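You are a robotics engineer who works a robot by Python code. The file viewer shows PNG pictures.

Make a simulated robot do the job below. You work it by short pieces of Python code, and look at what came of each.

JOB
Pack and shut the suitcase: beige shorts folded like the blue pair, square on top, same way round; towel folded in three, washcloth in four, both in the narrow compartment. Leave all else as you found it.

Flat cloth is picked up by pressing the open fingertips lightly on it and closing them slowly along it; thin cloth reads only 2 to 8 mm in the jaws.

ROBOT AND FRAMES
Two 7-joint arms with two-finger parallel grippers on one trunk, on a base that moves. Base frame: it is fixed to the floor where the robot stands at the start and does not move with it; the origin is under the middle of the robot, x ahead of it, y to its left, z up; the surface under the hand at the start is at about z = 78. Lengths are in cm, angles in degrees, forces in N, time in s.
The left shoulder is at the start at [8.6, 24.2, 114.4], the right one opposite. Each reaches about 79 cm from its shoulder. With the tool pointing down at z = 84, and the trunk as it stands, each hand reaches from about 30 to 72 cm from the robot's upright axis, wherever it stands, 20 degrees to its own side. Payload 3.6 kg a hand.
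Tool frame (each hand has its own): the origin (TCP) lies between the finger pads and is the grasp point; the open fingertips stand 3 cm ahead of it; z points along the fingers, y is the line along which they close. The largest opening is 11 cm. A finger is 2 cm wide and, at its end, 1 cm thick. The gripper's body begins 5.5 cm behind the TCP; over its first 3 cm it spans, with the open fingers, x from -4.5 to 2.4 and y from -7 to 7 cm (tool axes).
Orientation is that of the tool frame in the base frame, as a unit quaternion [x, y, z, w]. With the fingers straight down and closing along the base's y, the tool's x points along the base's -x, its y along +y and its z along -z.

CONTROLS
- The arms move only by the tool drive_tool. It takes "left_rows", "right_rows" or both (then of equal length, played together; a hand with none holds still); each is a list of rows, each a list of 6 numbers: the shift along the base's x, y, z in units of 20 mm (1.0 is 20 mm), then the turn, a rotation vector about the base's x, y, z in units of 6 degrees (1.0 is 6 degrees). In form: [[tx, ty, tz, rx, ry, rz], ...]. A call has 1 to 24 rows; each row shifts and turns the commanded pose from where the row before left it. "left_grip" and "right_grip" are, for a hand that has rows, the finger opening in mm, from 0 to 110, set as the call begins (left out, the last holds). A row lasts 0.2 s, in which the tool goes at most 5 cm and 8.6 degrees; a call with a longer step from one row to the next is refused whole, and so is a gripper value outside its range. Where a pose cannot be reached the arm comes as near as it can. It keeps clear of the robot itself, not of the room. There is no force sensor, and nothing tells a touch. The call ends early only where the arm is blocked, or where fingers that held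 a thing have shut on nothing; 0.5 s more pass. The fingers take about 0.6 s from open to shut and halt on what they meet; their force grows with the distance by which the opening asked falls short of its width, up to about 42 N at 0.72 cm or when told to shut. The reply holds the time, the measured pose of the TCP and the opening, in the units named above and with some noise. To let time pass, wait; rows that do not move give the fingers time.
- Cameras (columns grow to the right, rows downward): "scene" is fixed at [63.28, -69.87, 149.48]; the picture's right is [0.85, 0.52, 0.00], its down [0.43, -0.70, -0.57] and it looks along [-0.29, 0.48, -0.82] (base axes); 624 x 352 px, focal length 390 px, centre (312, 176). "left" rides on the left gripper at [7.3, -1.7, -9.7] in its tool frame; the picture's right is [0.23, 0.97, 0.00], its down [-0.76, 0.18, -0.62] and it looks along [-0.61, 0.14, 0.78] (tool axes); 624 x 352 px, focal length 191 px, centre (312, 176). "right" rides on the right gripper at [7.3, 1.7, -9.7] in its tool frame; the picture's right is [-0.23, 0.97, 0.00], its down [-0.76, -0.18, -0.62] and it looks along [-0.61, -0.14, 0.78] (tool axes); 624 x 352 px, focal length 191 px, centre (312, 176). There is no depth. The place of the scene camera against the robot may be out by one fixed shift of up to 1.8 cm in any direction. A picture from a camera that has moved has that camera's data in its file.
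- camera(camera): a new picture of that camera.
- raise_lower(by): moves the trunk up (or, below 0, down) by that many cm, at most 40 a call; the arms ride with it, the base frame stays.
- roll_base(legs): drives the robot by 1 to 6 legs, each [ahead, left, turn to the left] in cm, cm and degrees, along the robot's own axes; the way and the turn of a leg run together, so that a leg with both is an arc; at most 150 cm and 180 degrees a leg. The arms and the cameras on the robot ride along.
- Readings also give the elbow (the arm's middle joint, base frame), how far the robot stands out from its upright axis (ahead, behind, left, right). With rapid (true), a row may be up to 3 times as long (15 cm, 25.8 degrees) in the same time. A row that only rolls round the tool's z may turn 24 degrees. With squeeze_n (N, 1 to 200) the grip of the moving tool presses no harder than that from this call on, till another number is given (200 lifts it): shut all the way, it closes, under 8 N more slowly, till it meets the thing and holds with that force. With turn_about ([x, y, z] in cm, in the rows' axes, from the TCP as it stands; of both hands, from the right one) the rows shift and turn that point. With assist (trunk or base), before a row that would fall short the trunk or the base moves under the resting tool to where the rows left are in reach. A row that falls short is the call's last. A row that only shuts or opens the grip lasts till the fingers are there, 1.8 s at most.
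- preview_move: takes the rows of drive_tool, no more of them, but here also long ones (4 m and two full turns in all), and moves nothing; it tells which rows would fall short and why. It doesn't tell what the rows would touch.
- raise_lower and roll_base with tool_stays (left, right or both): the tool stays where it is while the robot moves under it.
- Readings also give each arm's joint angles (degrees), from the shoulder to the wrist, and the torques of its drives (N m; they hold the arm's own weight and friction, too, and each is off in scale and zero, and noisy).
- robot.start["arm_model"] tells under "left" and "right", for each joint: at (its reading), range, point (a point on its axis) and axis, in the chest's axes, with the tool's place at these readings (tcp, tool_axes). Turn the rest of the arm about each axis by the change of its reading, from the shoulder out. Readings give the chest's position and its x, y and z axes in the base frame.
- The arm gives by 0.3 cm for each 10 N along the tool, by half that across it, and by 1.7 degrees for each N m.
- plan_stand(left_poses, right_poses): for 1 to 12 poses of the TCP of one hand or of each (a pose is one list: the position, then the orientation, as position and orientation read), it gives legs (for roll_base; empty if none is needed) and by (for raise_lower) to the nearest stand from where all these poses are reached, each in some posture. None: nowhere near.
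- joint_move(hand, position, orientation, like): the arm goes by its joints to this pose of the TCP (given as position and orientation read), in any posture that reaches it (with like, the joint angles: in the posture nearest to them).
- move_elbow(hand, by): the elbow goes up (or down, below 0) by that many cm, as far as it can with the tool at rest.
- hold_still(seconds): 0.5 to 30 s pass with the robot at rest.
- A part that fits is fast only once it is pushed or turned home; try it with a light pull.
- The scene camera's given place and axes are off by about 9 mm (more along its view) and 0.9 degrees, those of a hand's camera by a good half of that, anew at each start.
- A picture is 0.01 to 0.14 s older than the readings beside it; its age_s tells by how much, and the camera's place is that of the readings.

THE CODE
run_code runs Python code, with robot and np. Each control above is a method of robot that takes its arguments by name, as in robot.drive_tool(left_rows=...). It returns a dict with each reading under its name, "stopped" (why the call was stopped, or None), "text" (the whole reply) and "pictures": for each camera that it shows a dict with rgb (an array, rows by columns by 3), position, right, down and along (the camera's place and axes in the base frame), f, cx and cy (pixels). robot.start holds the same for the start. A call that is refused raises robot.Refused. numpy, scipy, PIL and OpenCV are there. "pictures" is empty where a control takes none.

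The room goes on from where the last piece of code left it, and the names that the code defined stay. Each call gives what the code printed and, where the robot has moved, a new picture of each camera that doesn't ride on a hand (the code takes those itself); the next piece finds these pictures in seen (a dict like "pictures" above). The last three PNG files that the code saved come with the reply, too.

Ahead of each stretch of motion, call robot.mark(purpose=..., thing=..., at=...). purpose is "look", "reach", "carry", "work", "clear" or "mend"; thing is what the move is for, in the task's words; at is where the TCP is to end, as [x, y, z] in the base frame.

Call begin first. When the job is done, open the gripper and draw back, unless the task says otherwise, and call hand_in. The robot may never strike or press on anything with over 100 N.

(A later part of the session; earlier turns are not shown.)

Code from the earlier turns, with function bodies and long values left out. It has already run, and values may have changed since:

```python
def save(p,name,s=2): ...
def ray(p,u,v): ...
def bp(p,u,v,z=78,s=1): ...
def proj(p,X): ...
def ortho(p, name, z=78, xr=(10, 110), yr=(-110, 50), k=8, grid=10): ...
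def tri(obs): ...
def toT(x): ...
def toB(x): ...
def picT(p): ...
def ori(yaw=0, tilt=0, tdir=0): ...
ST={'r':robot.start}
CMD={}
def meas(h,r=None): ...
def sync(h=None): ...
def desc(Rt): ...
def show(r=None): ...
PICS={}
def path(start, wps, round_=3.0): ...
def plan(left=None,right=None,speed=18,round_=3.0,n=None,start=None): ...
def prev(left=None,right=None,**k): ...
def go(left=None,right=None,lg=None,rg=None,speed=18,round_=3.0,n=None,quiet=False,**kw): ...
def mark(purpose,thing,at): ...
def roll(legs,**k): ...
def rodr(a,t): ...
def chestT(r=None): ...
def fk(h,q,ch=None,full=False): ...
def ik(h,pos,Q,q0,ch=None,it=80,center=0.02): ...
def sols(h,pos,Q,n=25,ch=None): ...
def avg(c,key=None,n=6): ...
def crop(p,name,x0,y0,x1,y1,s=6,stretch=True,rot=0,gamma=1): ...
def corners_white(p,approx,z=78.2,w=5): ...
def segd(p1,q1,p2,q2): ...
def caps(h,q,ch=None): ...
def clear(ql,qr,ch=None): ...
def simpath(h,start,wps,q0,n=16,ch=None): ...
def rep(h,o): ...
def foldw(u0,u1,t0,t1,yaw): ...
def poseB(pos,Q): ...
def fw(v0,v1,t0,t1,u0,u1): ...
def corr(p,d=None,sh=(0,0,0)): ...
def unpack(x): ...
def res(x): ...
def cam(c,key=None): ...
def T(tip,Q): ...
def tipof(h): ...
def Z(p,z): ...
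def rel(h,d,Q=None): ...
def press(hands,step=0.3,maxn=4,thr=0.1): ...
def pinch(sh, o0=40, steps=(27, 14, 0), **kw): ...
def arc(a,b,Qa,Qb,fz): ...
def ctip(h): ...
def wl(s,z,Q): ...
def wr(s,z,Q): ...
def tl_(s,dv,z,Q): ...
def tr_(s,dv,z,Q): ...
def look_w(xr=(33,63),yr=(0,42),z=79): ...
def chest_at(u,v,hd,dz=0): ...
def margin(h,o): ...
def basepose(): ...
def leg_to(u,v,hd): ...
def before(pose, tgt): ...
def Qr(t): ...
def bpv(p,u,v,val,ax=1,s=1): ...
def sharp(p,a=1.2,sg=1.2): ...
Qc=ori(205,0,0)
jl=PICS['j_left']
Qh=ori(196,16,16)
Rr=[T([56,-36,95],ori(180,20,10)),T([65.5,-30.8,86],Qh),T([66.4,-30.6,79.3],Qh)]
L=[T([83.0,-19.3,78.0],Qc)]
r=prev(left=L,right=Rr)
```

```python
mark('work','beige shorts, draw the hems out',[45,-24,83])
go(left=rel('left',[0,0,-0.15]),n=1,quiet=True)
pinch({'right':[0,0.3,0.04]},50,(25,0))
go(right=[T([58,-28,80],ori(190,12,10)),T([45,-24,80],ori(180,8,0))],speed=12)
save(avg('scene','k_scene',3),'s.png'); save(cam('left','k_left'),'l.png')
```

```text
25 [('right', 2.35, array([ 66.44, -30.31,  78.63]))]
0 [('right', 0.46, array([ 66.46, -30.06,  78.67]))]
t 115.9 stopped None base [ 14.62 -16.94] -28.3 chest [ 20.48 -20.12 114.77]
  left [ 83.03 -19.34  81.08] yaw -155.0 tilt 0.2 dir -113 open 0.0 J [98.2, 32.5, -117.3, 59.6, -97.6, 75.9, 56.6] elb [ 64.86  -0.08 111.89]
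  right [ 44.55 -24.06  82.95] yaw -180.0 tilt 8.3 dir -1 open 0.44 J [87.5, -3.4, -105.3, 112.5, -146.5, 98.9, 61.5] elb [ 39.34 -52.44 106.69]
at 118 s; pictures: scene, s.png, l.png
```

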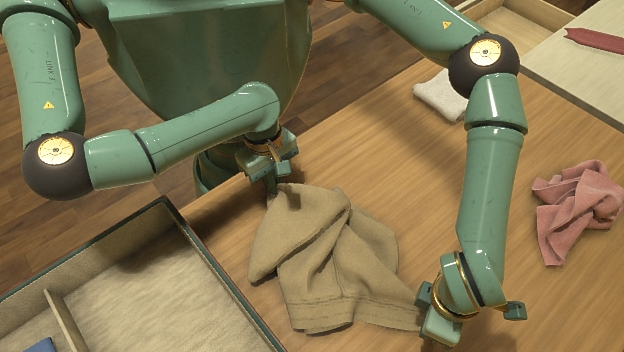

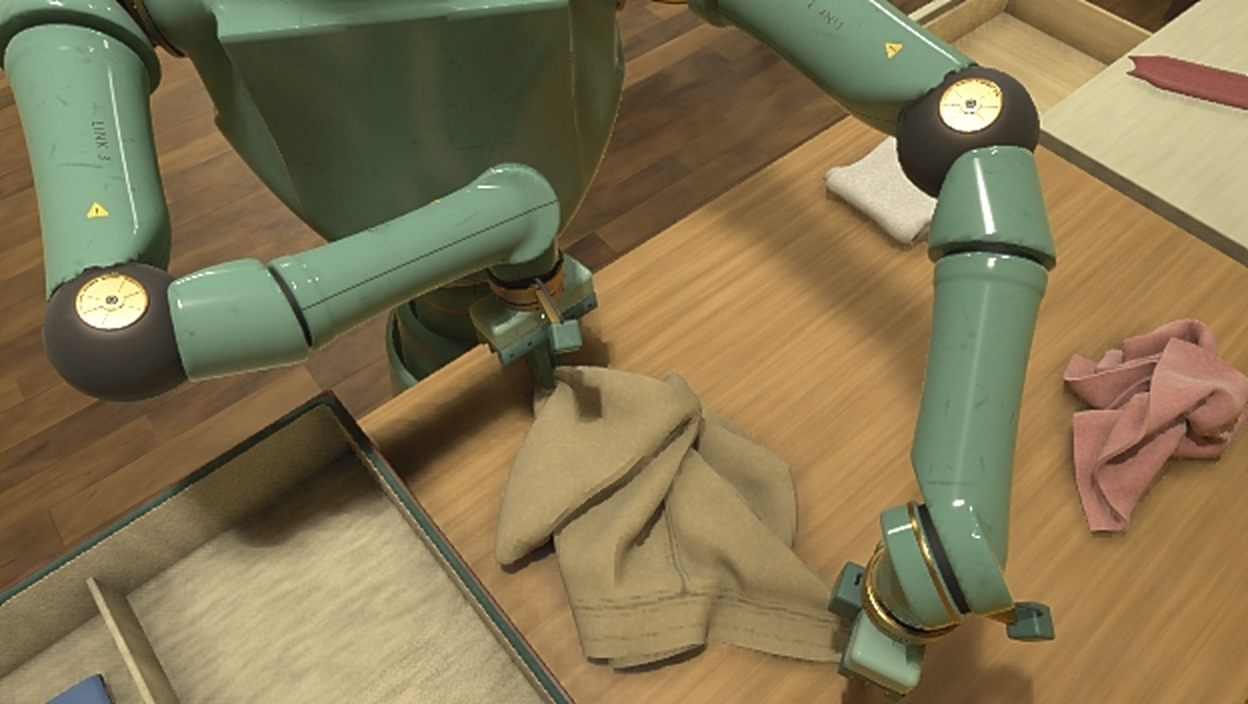

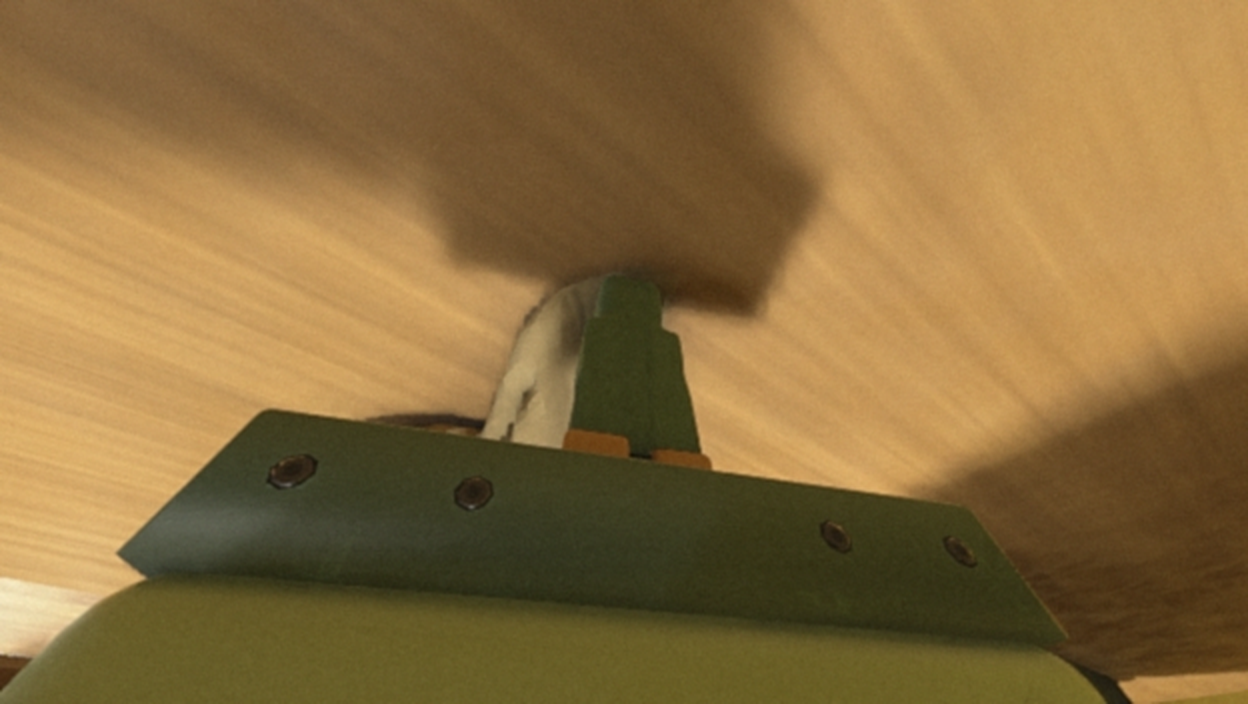

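```python
Rr=[T([44,-24,86],ori(180,8,0)),T([52,-33,97],ori(180,22,0)),T([66,-33,94],ori(180,22,0))]
r=prev(right=Rr)
if 'every row' in r['text']:
    mark('reach','beige shorts, second waist corner',Rr[-1][0])
    go(right=Rr,rg=70,speed=20)
    save(sharp(avg('right','k_right',6)),'r.png')
    ortho(sharp(PICS['k_right']),'o2.png',z=79,xr=(55,92),yr=(-44,-6),k=28,grid=5)
ortho(sharp(PICS['k_scene']),'o1.png',z=79,xr=(40,92),yr=(-44,-2),k=22,grid=5)
```

```text
every row is in reach
t 124.1 stopped None base [ 14.62 -16.94] -28.3 chest [ 20.48 -20.12 114.77]
  left [ 83.02 -19.35  81.09] yaw -155.0 tilt 0.2 dir -113 open 0.0 J [98.2, 32.5, -117.3, 59.7, -97.6, 75.9, 56.6] elb [ 64.86  -0.08 111.89]
  right [ 64.82 -33.11  96.77] yaw -179.9 tilt 22.0 dir 0 open 7.04 J [102.3, 1.6, -92.0, 86.1, -133.8, 91.0, 31.7] elb [ 39.21 -55.37 115.2 ]
at 124 s; pictures: scene, r.png, o2.png, o1.png
```

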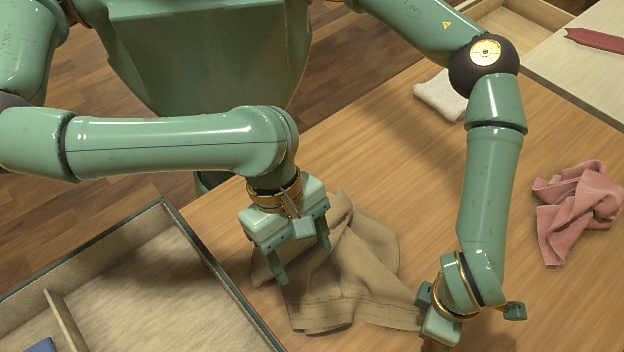

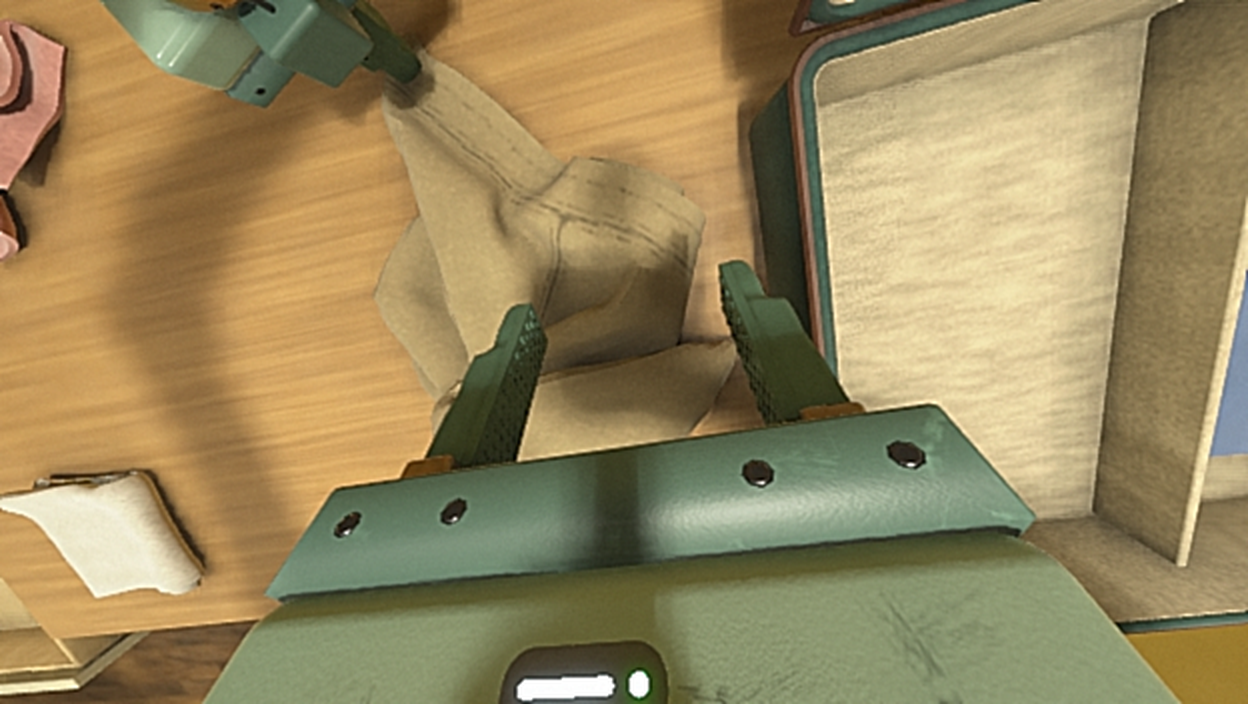

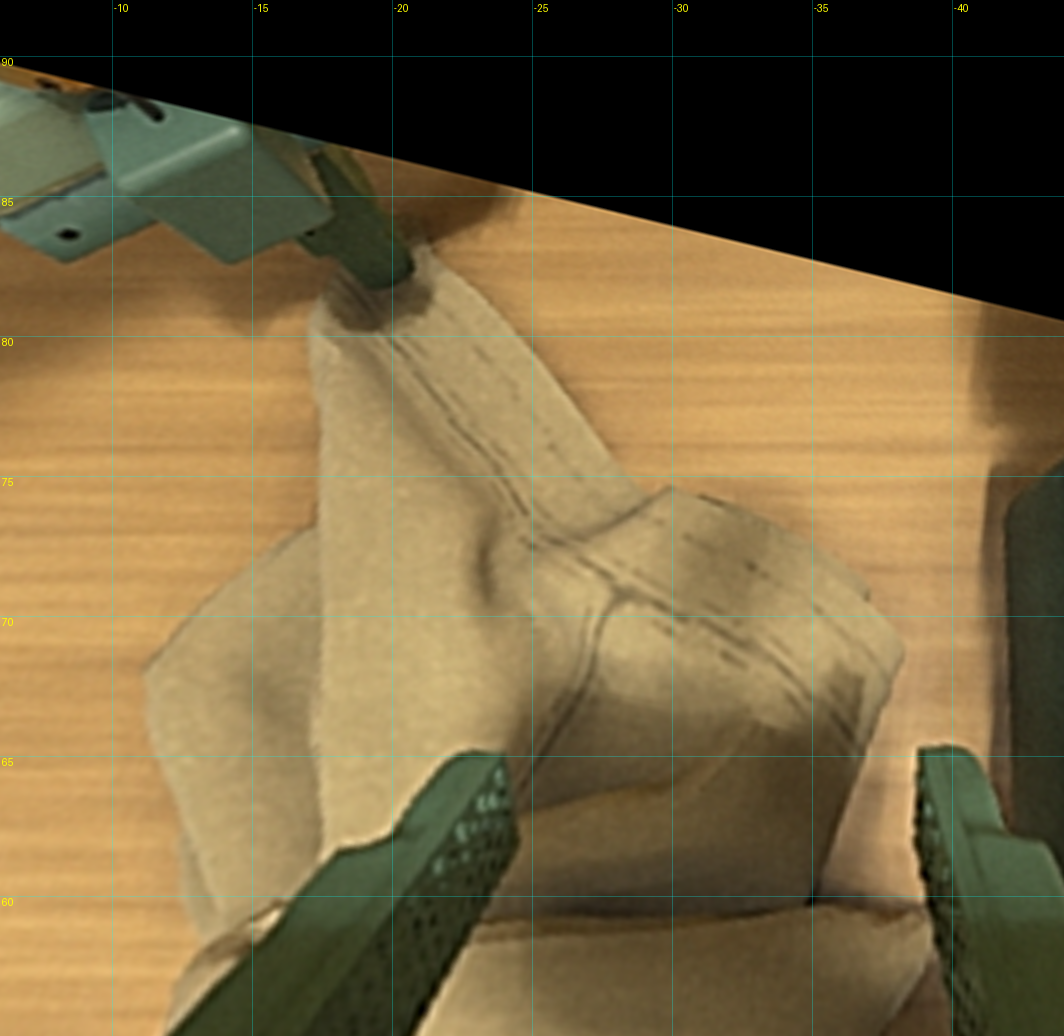

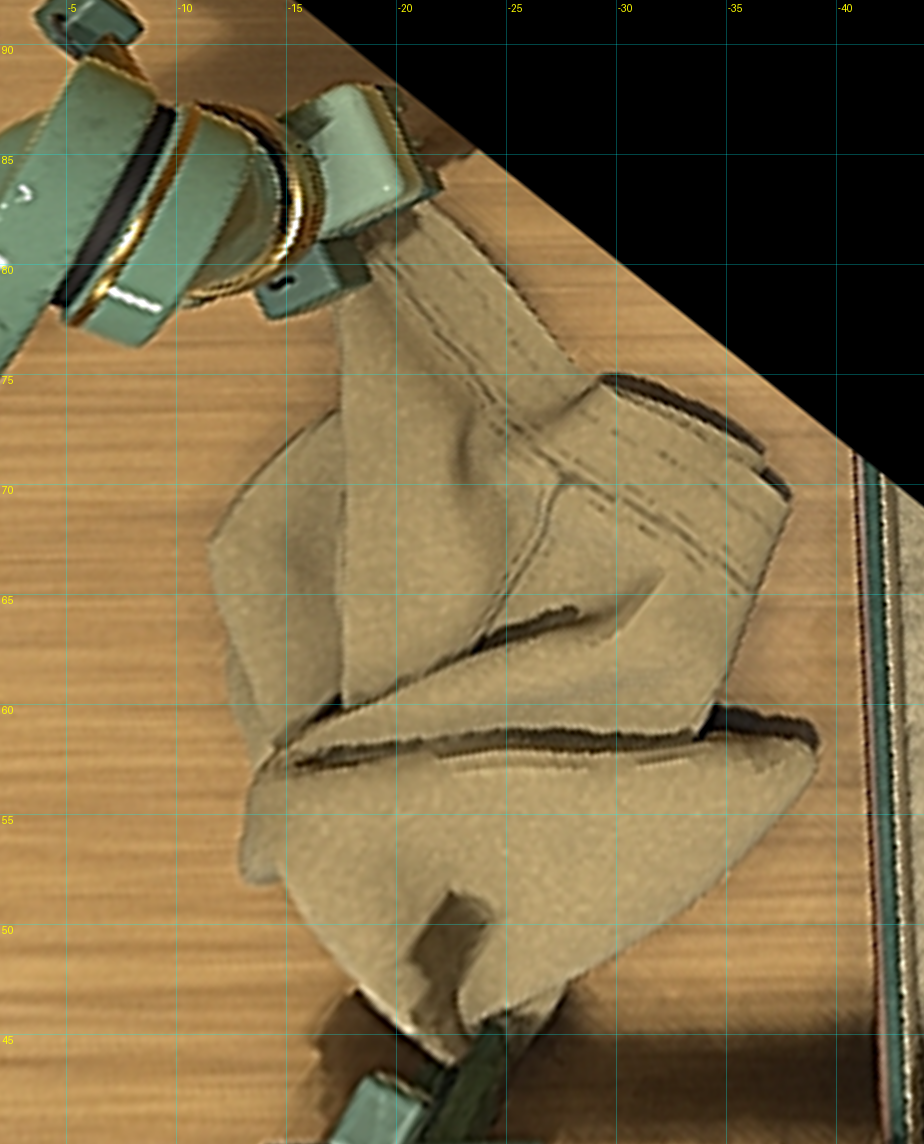

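```python
s=avg('scene','k2_scene',10)
crop(sharp(s),'s.png',265,255,385,350,s=11)
crop(sharp(avg('right','k_right',12)),'r.png',230,60,370,190,s=9)
```

```text
at 124 s; pictures: s.png, r.png
```

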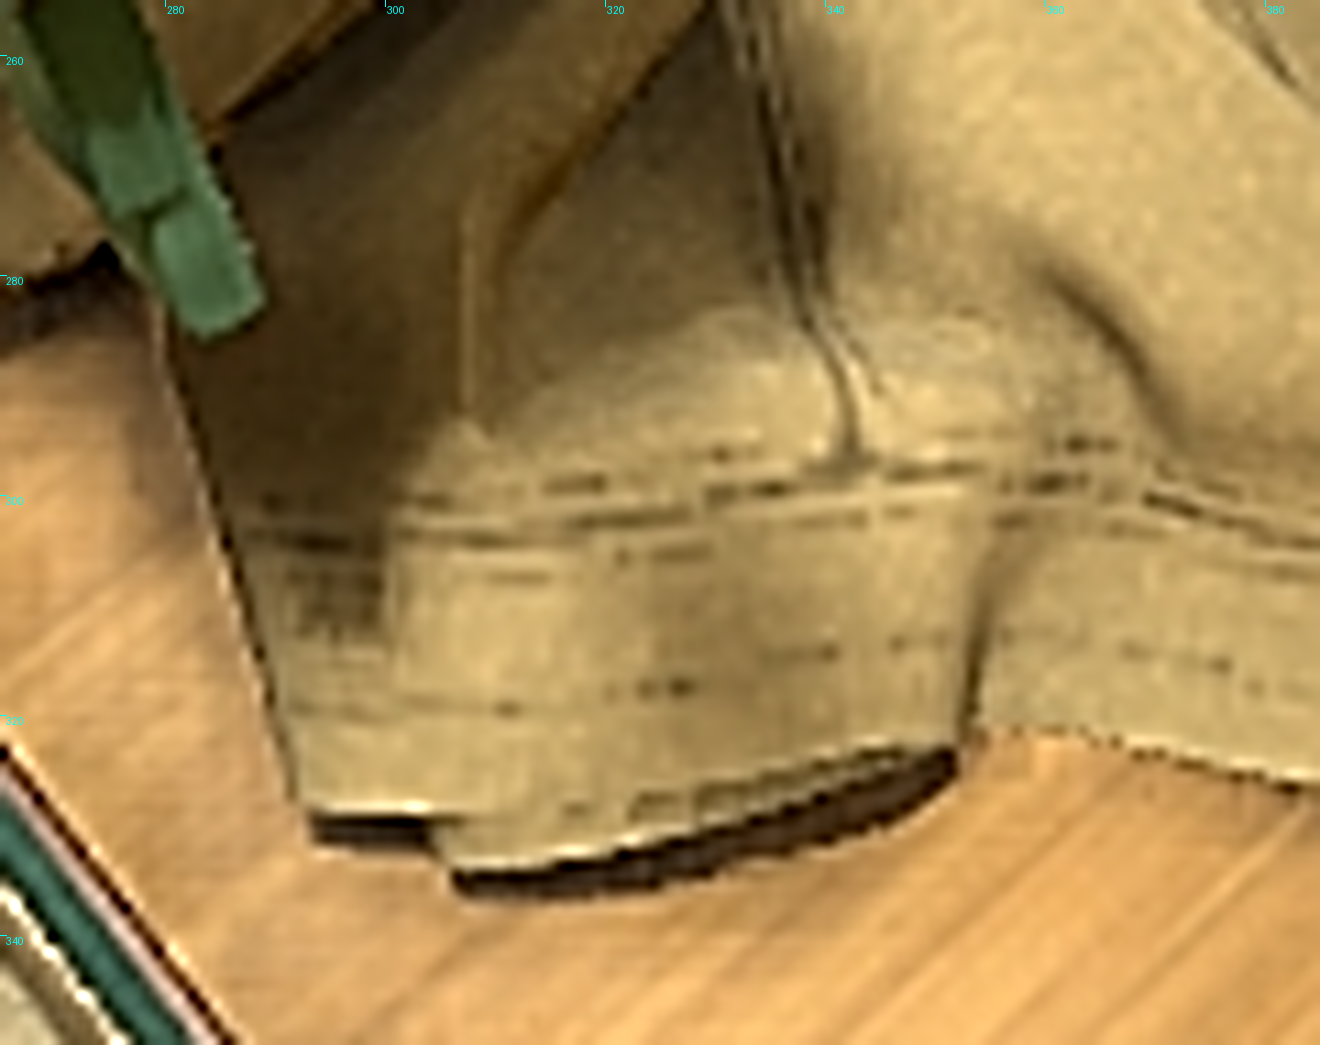

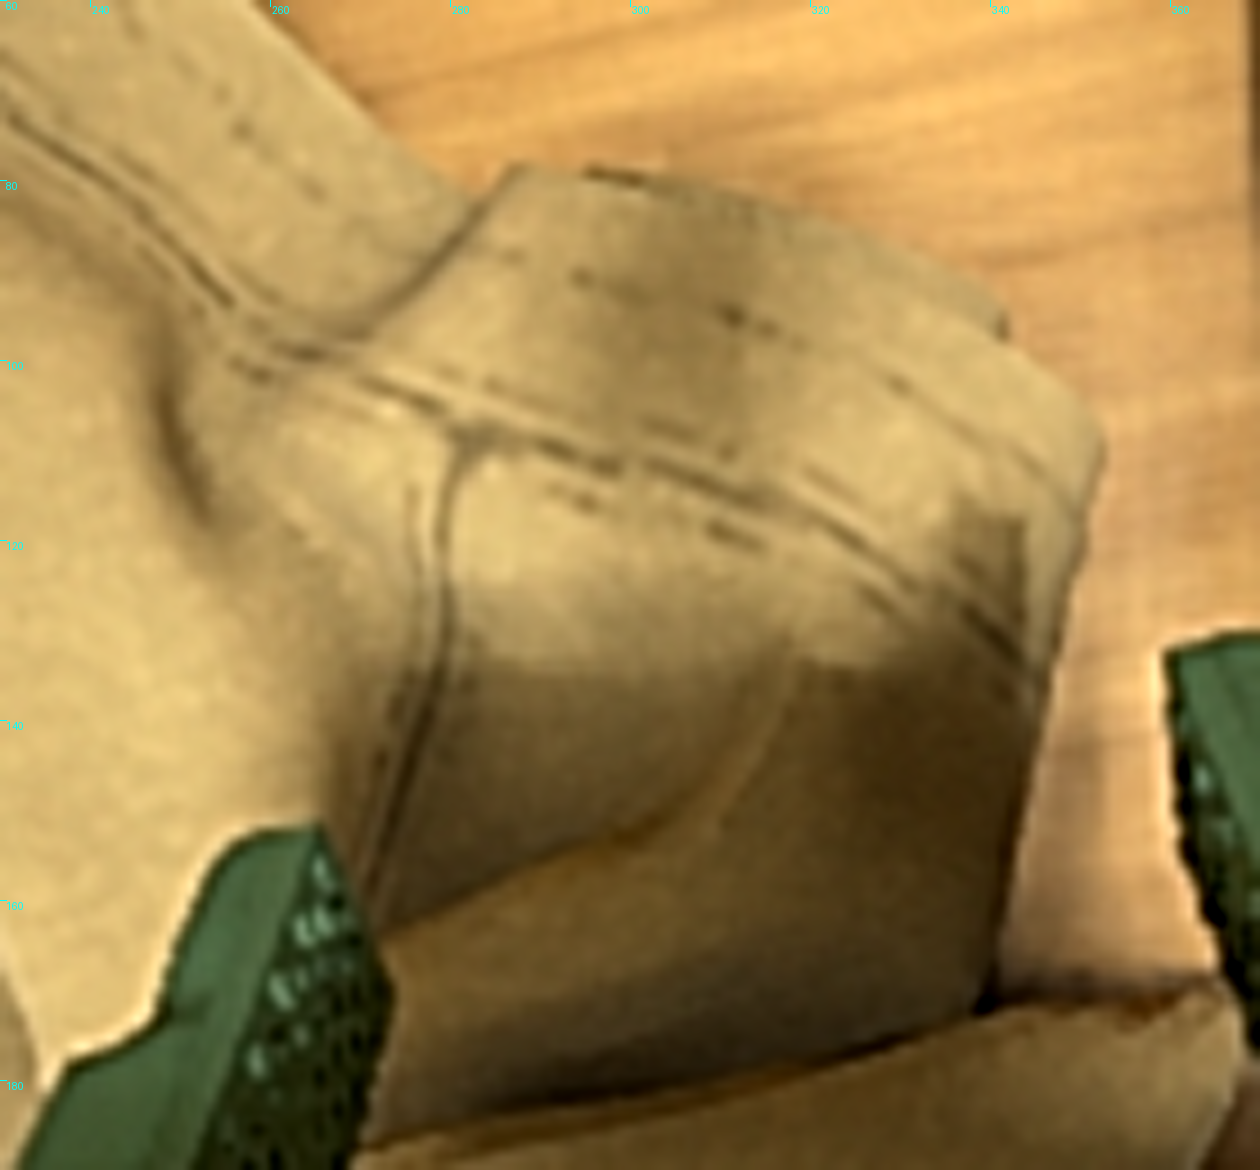

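```python
kr=PICS['k_right']; s=PICS['k2_scene']
for n,a,b in[('end',(292.5,328.5),(352.5,109)),('peep',(306.5,333.5),(342,96)),('step',(351,323),(287.5,78.5)),('seam',(342,297),(283,108.5)),('bandline R',(286,304),(345,135)),('dot',(326,317.5),(311.5,95.3)),('right lobe',(250,283),(368,171))]:
    print(n,tri([(s,*a),(kr,*b)]))
crop(sharp(PICS['k_scene']),'s.png',235,170,430,345,s=7)
```

```text
end (array([ 68.89, -38.12,  78.97]), [array([-1.3, -0.2]), array([-1.3, -0.9])])
peep (array([ 70.96, -36.84,  78.85]), [array([-1.8,  0. ]), array([-1.9, -1. ])])
step (array([ 74.61, -29.8 ,  79.15]), [array([-0.7,  0.5]), array([-1.1, -0. ])])
seam (array([ 70.67, -28.58,  81.03]), [array([-0.9,  0.6]), array([-1.4,  0. ])])
bandline R (array([ 65.44, -36.57,  80.48]), [array([-0.,  0.]), array([-0.1, -0. ])])
dot (array([ 71.54, -32.85,  80.95]), [array([-0.6,  0.2]), array([-0.8, -0.2])])
right lobe (array([ 59.14, -39.24,  80.76]), [array([2.4, 2. ]), array([1.6, 3.3])])
at 124 s; pictures: s.png
```

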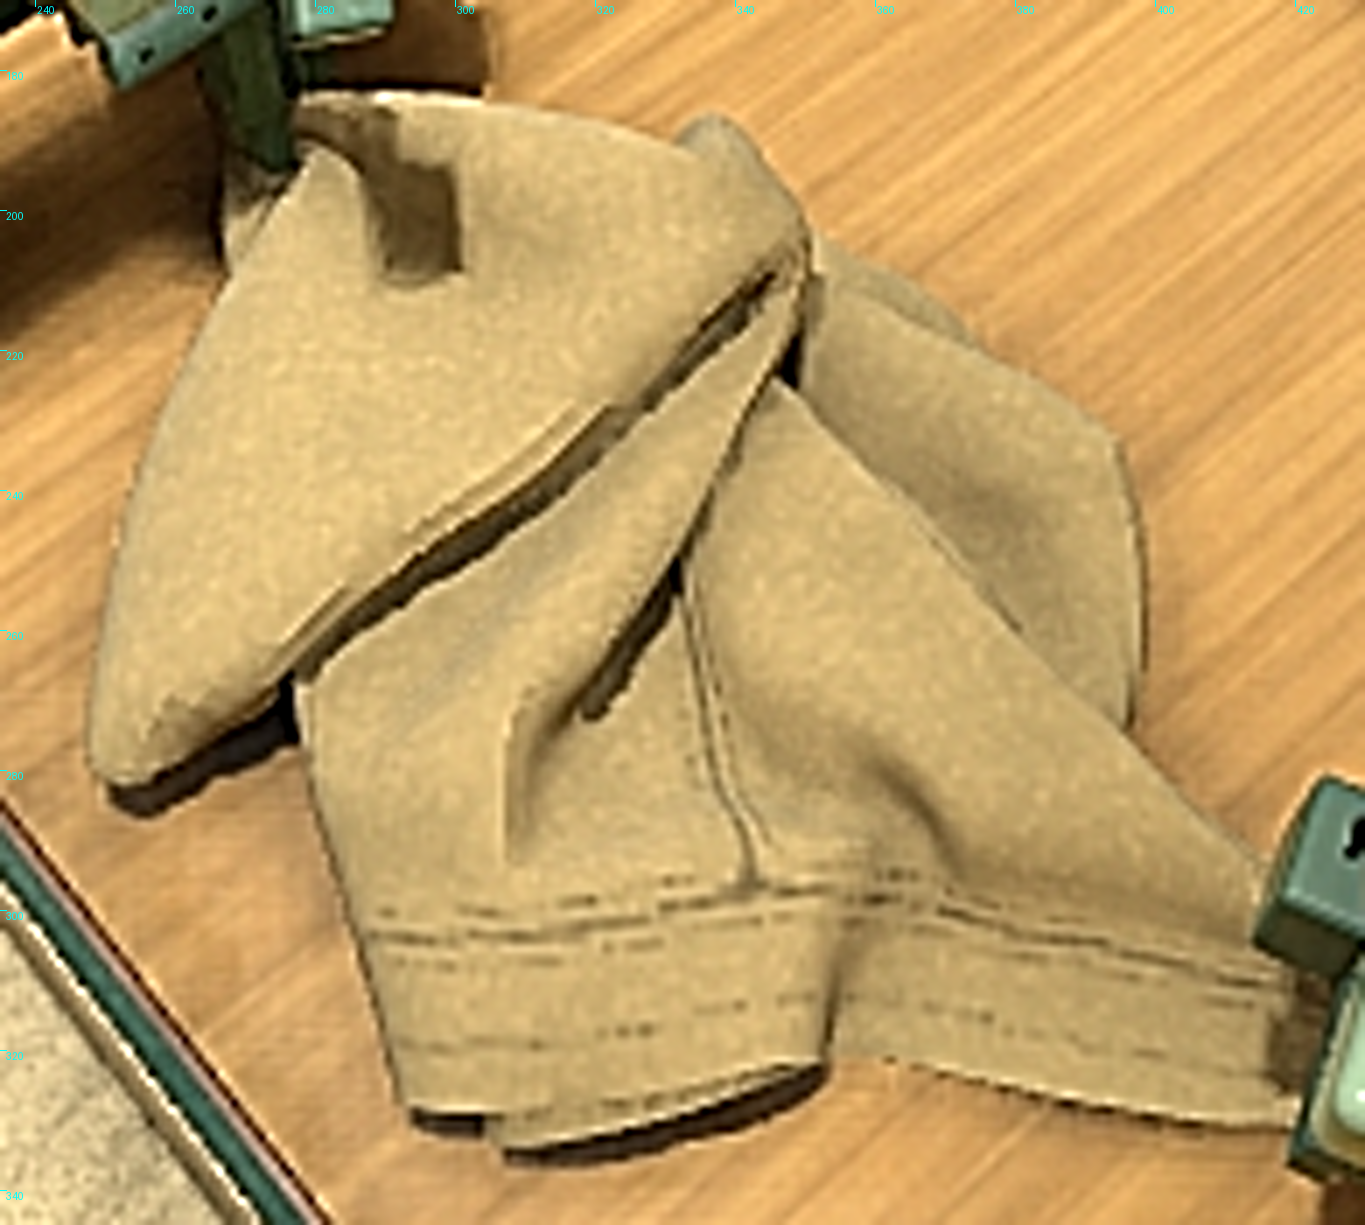

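```python
dB=np.array([-0.77,-0.635,0]); nB=np.array([-0.635,0.77,0]); c4=np.array([84.3,-20.4,0])
Qc=ori(129.5)
g=c4+4.0*dB+1.7*nB
L=[(CMD['left'][0]+[0,0,3],None),T(Z(g,83),ori(150)),T(Z(g,81),Qc)]
r=prev(left=L+[T(Z(g,78),Qc)])
if 'every row' in r['text']:
    mark('reach','beige shorts, waist corner',T(Z(g,78.1),Qc)[0])
    go(left=L,lg=62,speed=18)
    save(sharp(avg('left','k_left',3)),'l.png'); ortho(sharp(PICS['k_left']),'o1.png',z=78.4,xr=(70,90),yr=(-34,-10),k=40,grid=2)
```

```text
every row is in reach
t 127.3 stopped None base [ 14.62 -16.94] -28.3 chest [ 20.56 -20.13 114.73]
  left [ 80.2  -21.61  83.94] yaw 129.7 tilt 0.3 dir -169 open 6.21 J [104.5, 32.7, -120.9, 69.5, -97.0, 76.2, -10.8] elb [ 65.02   0.1  114.8 ]
  right [ 64.89 -33.09  96.75] yaw -179.9 tilt 22.1 dir 0 open 7.04 J [102.4, 1.6, -91.9, 86.1, -133.9, 90.9, 31.7] elb [ 39.21 -55.37 115.2 ]
at 127 s; pictures: scene, l.png, o1.png
```

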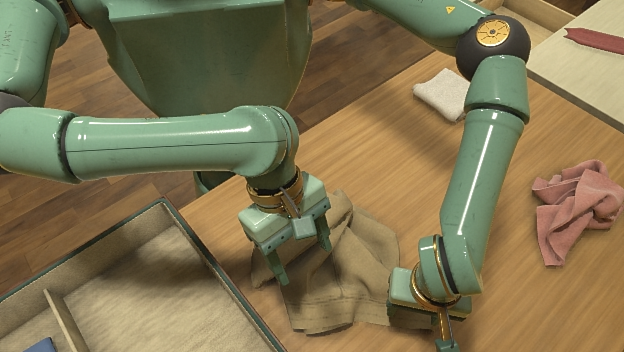

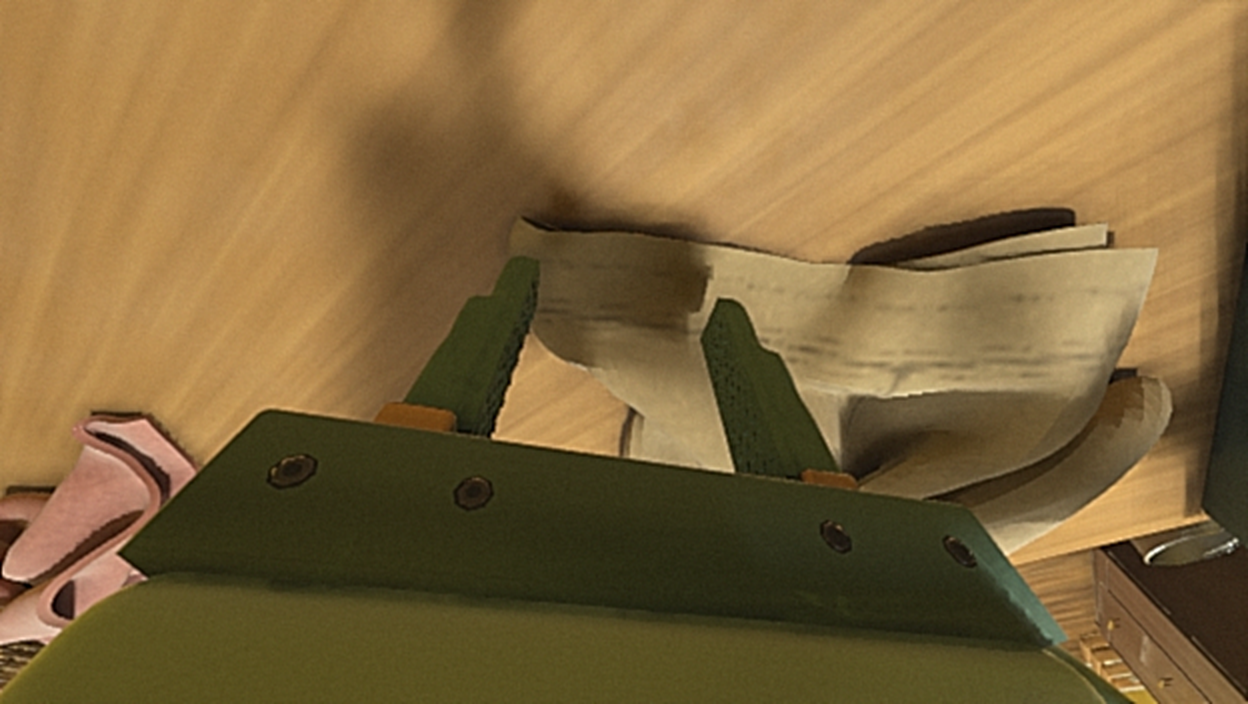

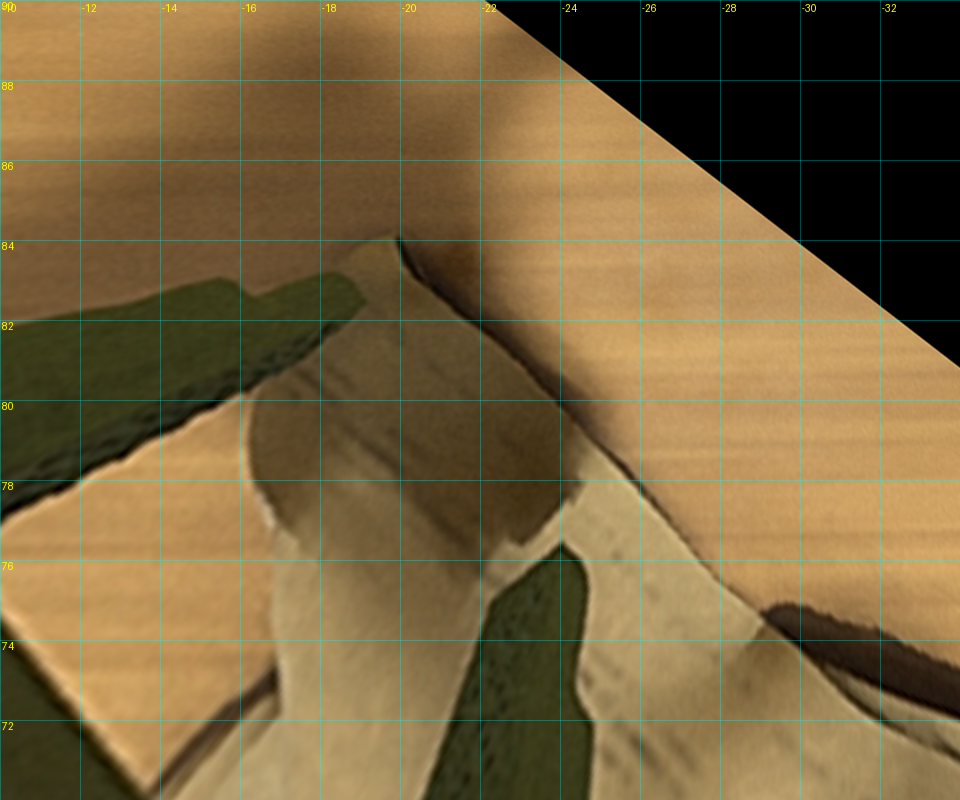

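```python
c4=np.array([84.0,-19.9,0]); dB=np.array([-0.72,-0.69,0]); nB=np.array([-0.69,0.72,0])
g=c4+4.3*dB+1.6*nB; Qc=ori(133)
go(left=[T(Z(g,78.25),Qc)],speed=8,quiet=True)
press(['left'],0.3,3,thr=0.17)
mark('work','beige shorts, pinch the waist corner',CMD['left'][0])
pinch({'left':dB*0.5+[0,0,0.02]},62,(48,30,0))
save(sharp(avg('left','k_left',2)),'l.png')
```

```text
left tip [ 79.87 -21.7   78.12] dz 0.17 [14.48, -0.31, 3.75, -1.29, 0.14, -0.08, -0.04]
48 [('left', 4.65, array([ 79.6 , -21.94,  78.12]))]
30 [('left', 2.92, array([ 79.33, -22.21,  78.12]))]
0 [('left', 0.71, array([ 78.8 , -22.74,  78.11]))]
at 131 s; pictures: scene, l.png
```

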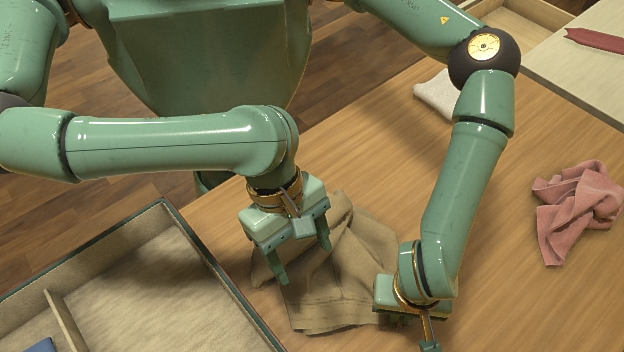

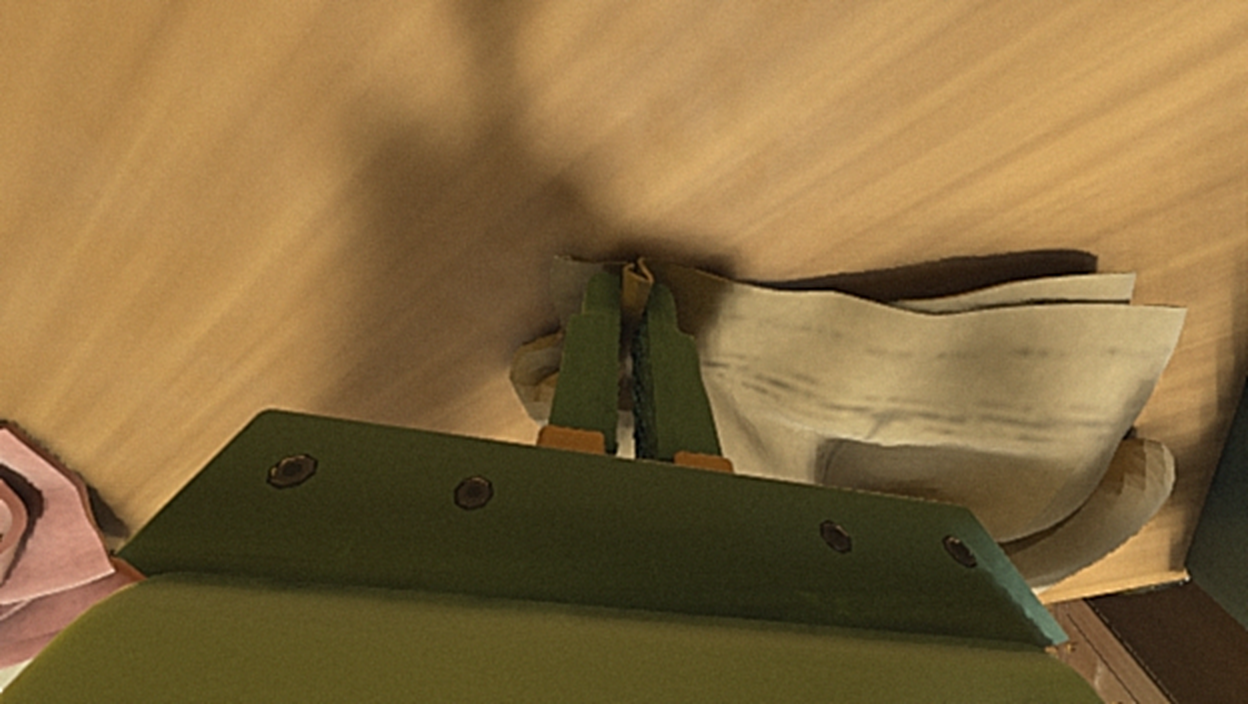

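```python
crop(PICS['k_left'],'l0.png',250,110,600,260,s=4,gamma=0.7)
L=[T([79,-20,84],ori(140,5,0)),T([78,-10,96],ori(170,20,0))]
r=prev(left=L)
if 'every row' in r['text']:
    mark('work','beige shorts, lift the waistband',L[-1][0])
    go(left=L,speed=14)
    save(sharp(avg('right','m_right',4)),'r.png'); save(sharp(avg('left','m_left',2)),'l.png')
```

```text
every row is in reach
t 133.6 stopped None base [ 14.62 -16.94] -28.3 chest [ 20.64 -20.14 114.59]
  left [77.04 -9.99 98.73] yaw 170.0 tilt 19.7 dir -0 open 0.69 J [132.1, 62.3, -124.4, 112.4, -124.6, 88.1, 41.9] elb [ 59.53  16.39 121.51]
  right [ 64.91 -33.08  96.74] yaw 180.0 tilt 22.0 dir -0 open 7.04 J [102.6, 1.6, -91.8, 86.2, -133.8, 91.1, 31.7] elb [ 39.23 -55.47 115.21]
at 135 s; pictures: scene, l0.png, r.png, l.png
```

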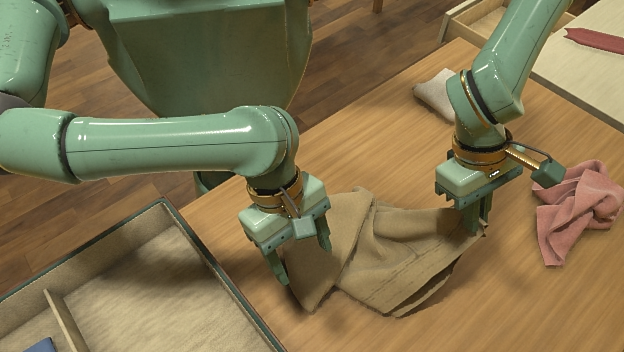

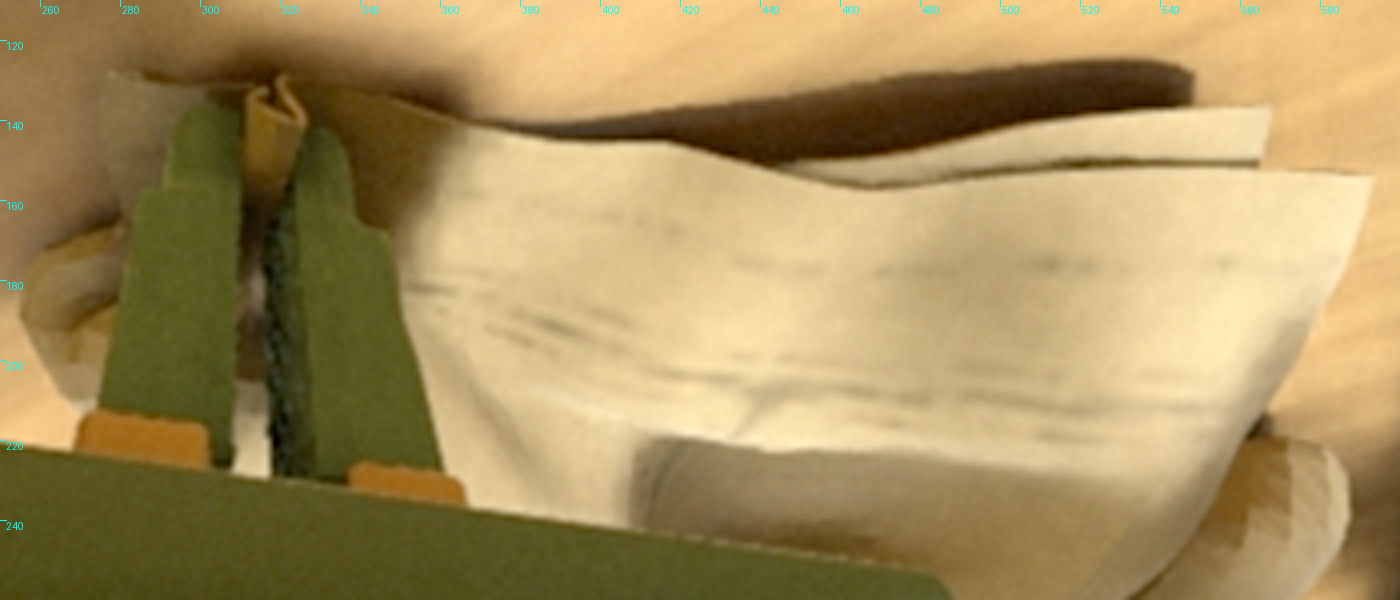

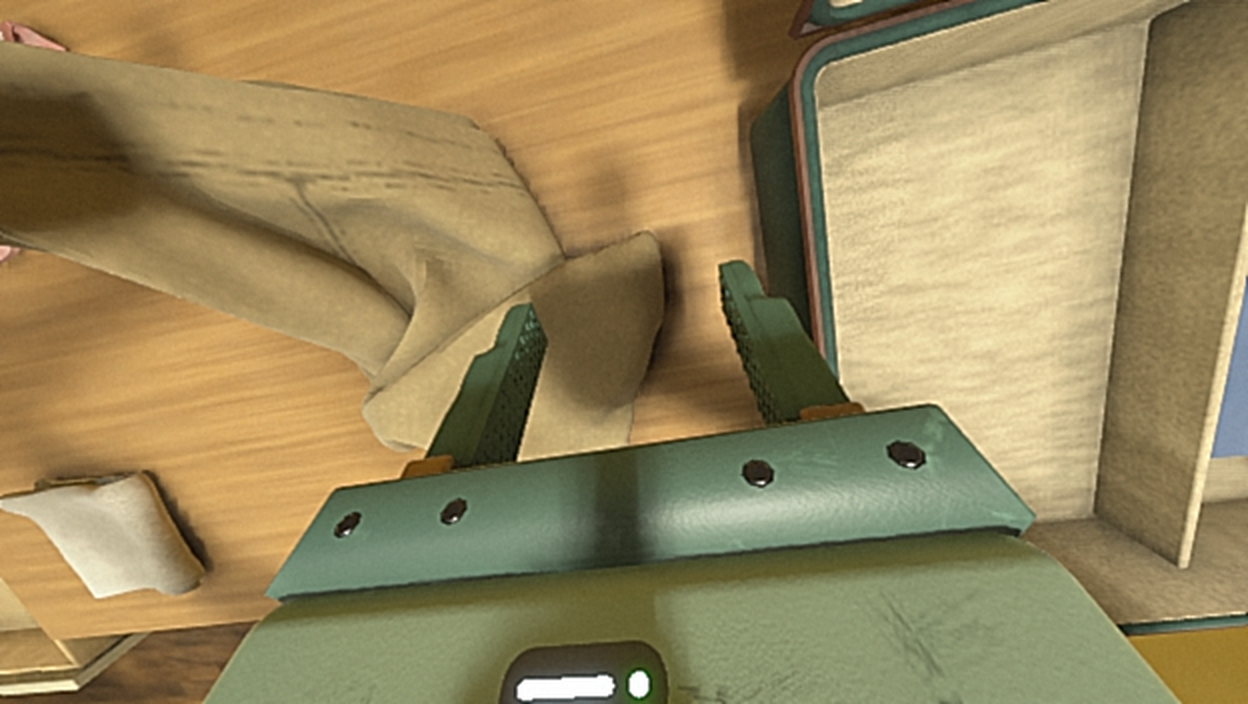

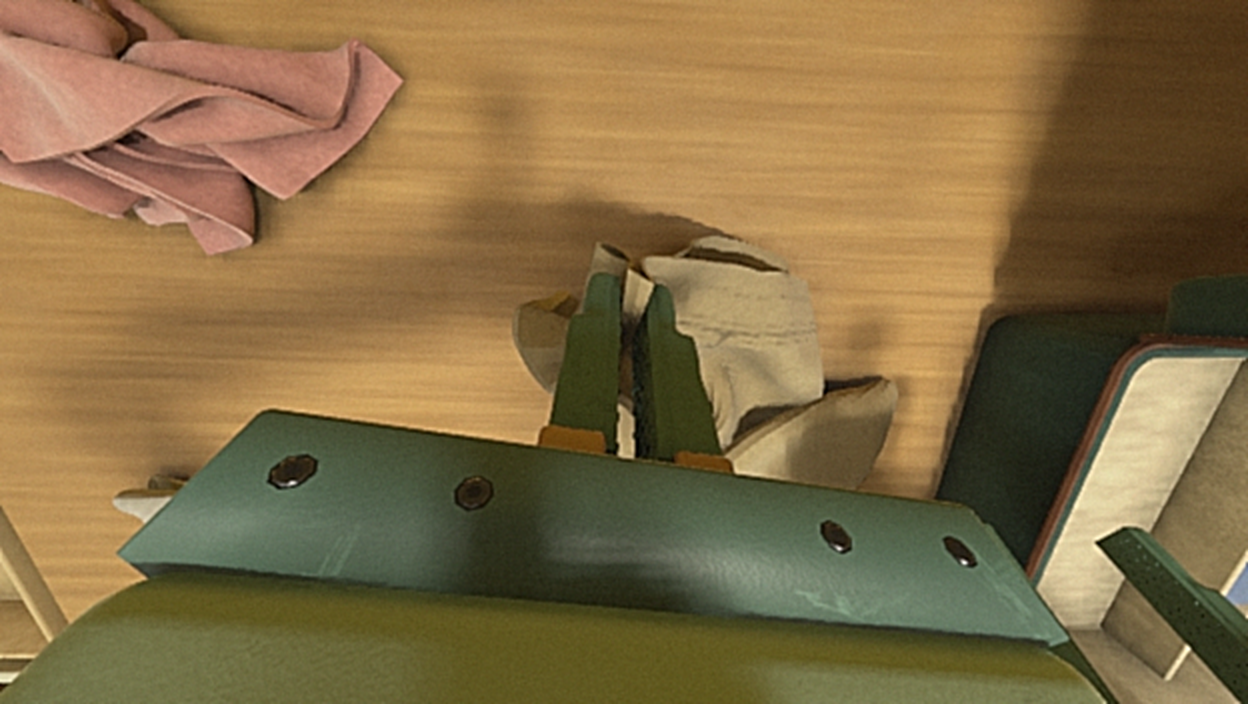

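```python
crop(sharp(avg('scene','m_scene',10)),'s.png',280,170,500,330,s=6)
crop(sharp(avg('left','m_left',10)),'l.png',250,105,460,245,s=6)
crop(sharp(avg('right','m_right',10)),'r.png',0,10,340,230,s=4)
```

```text
at 135 s; pictures: s.png, l.png, r.png
```

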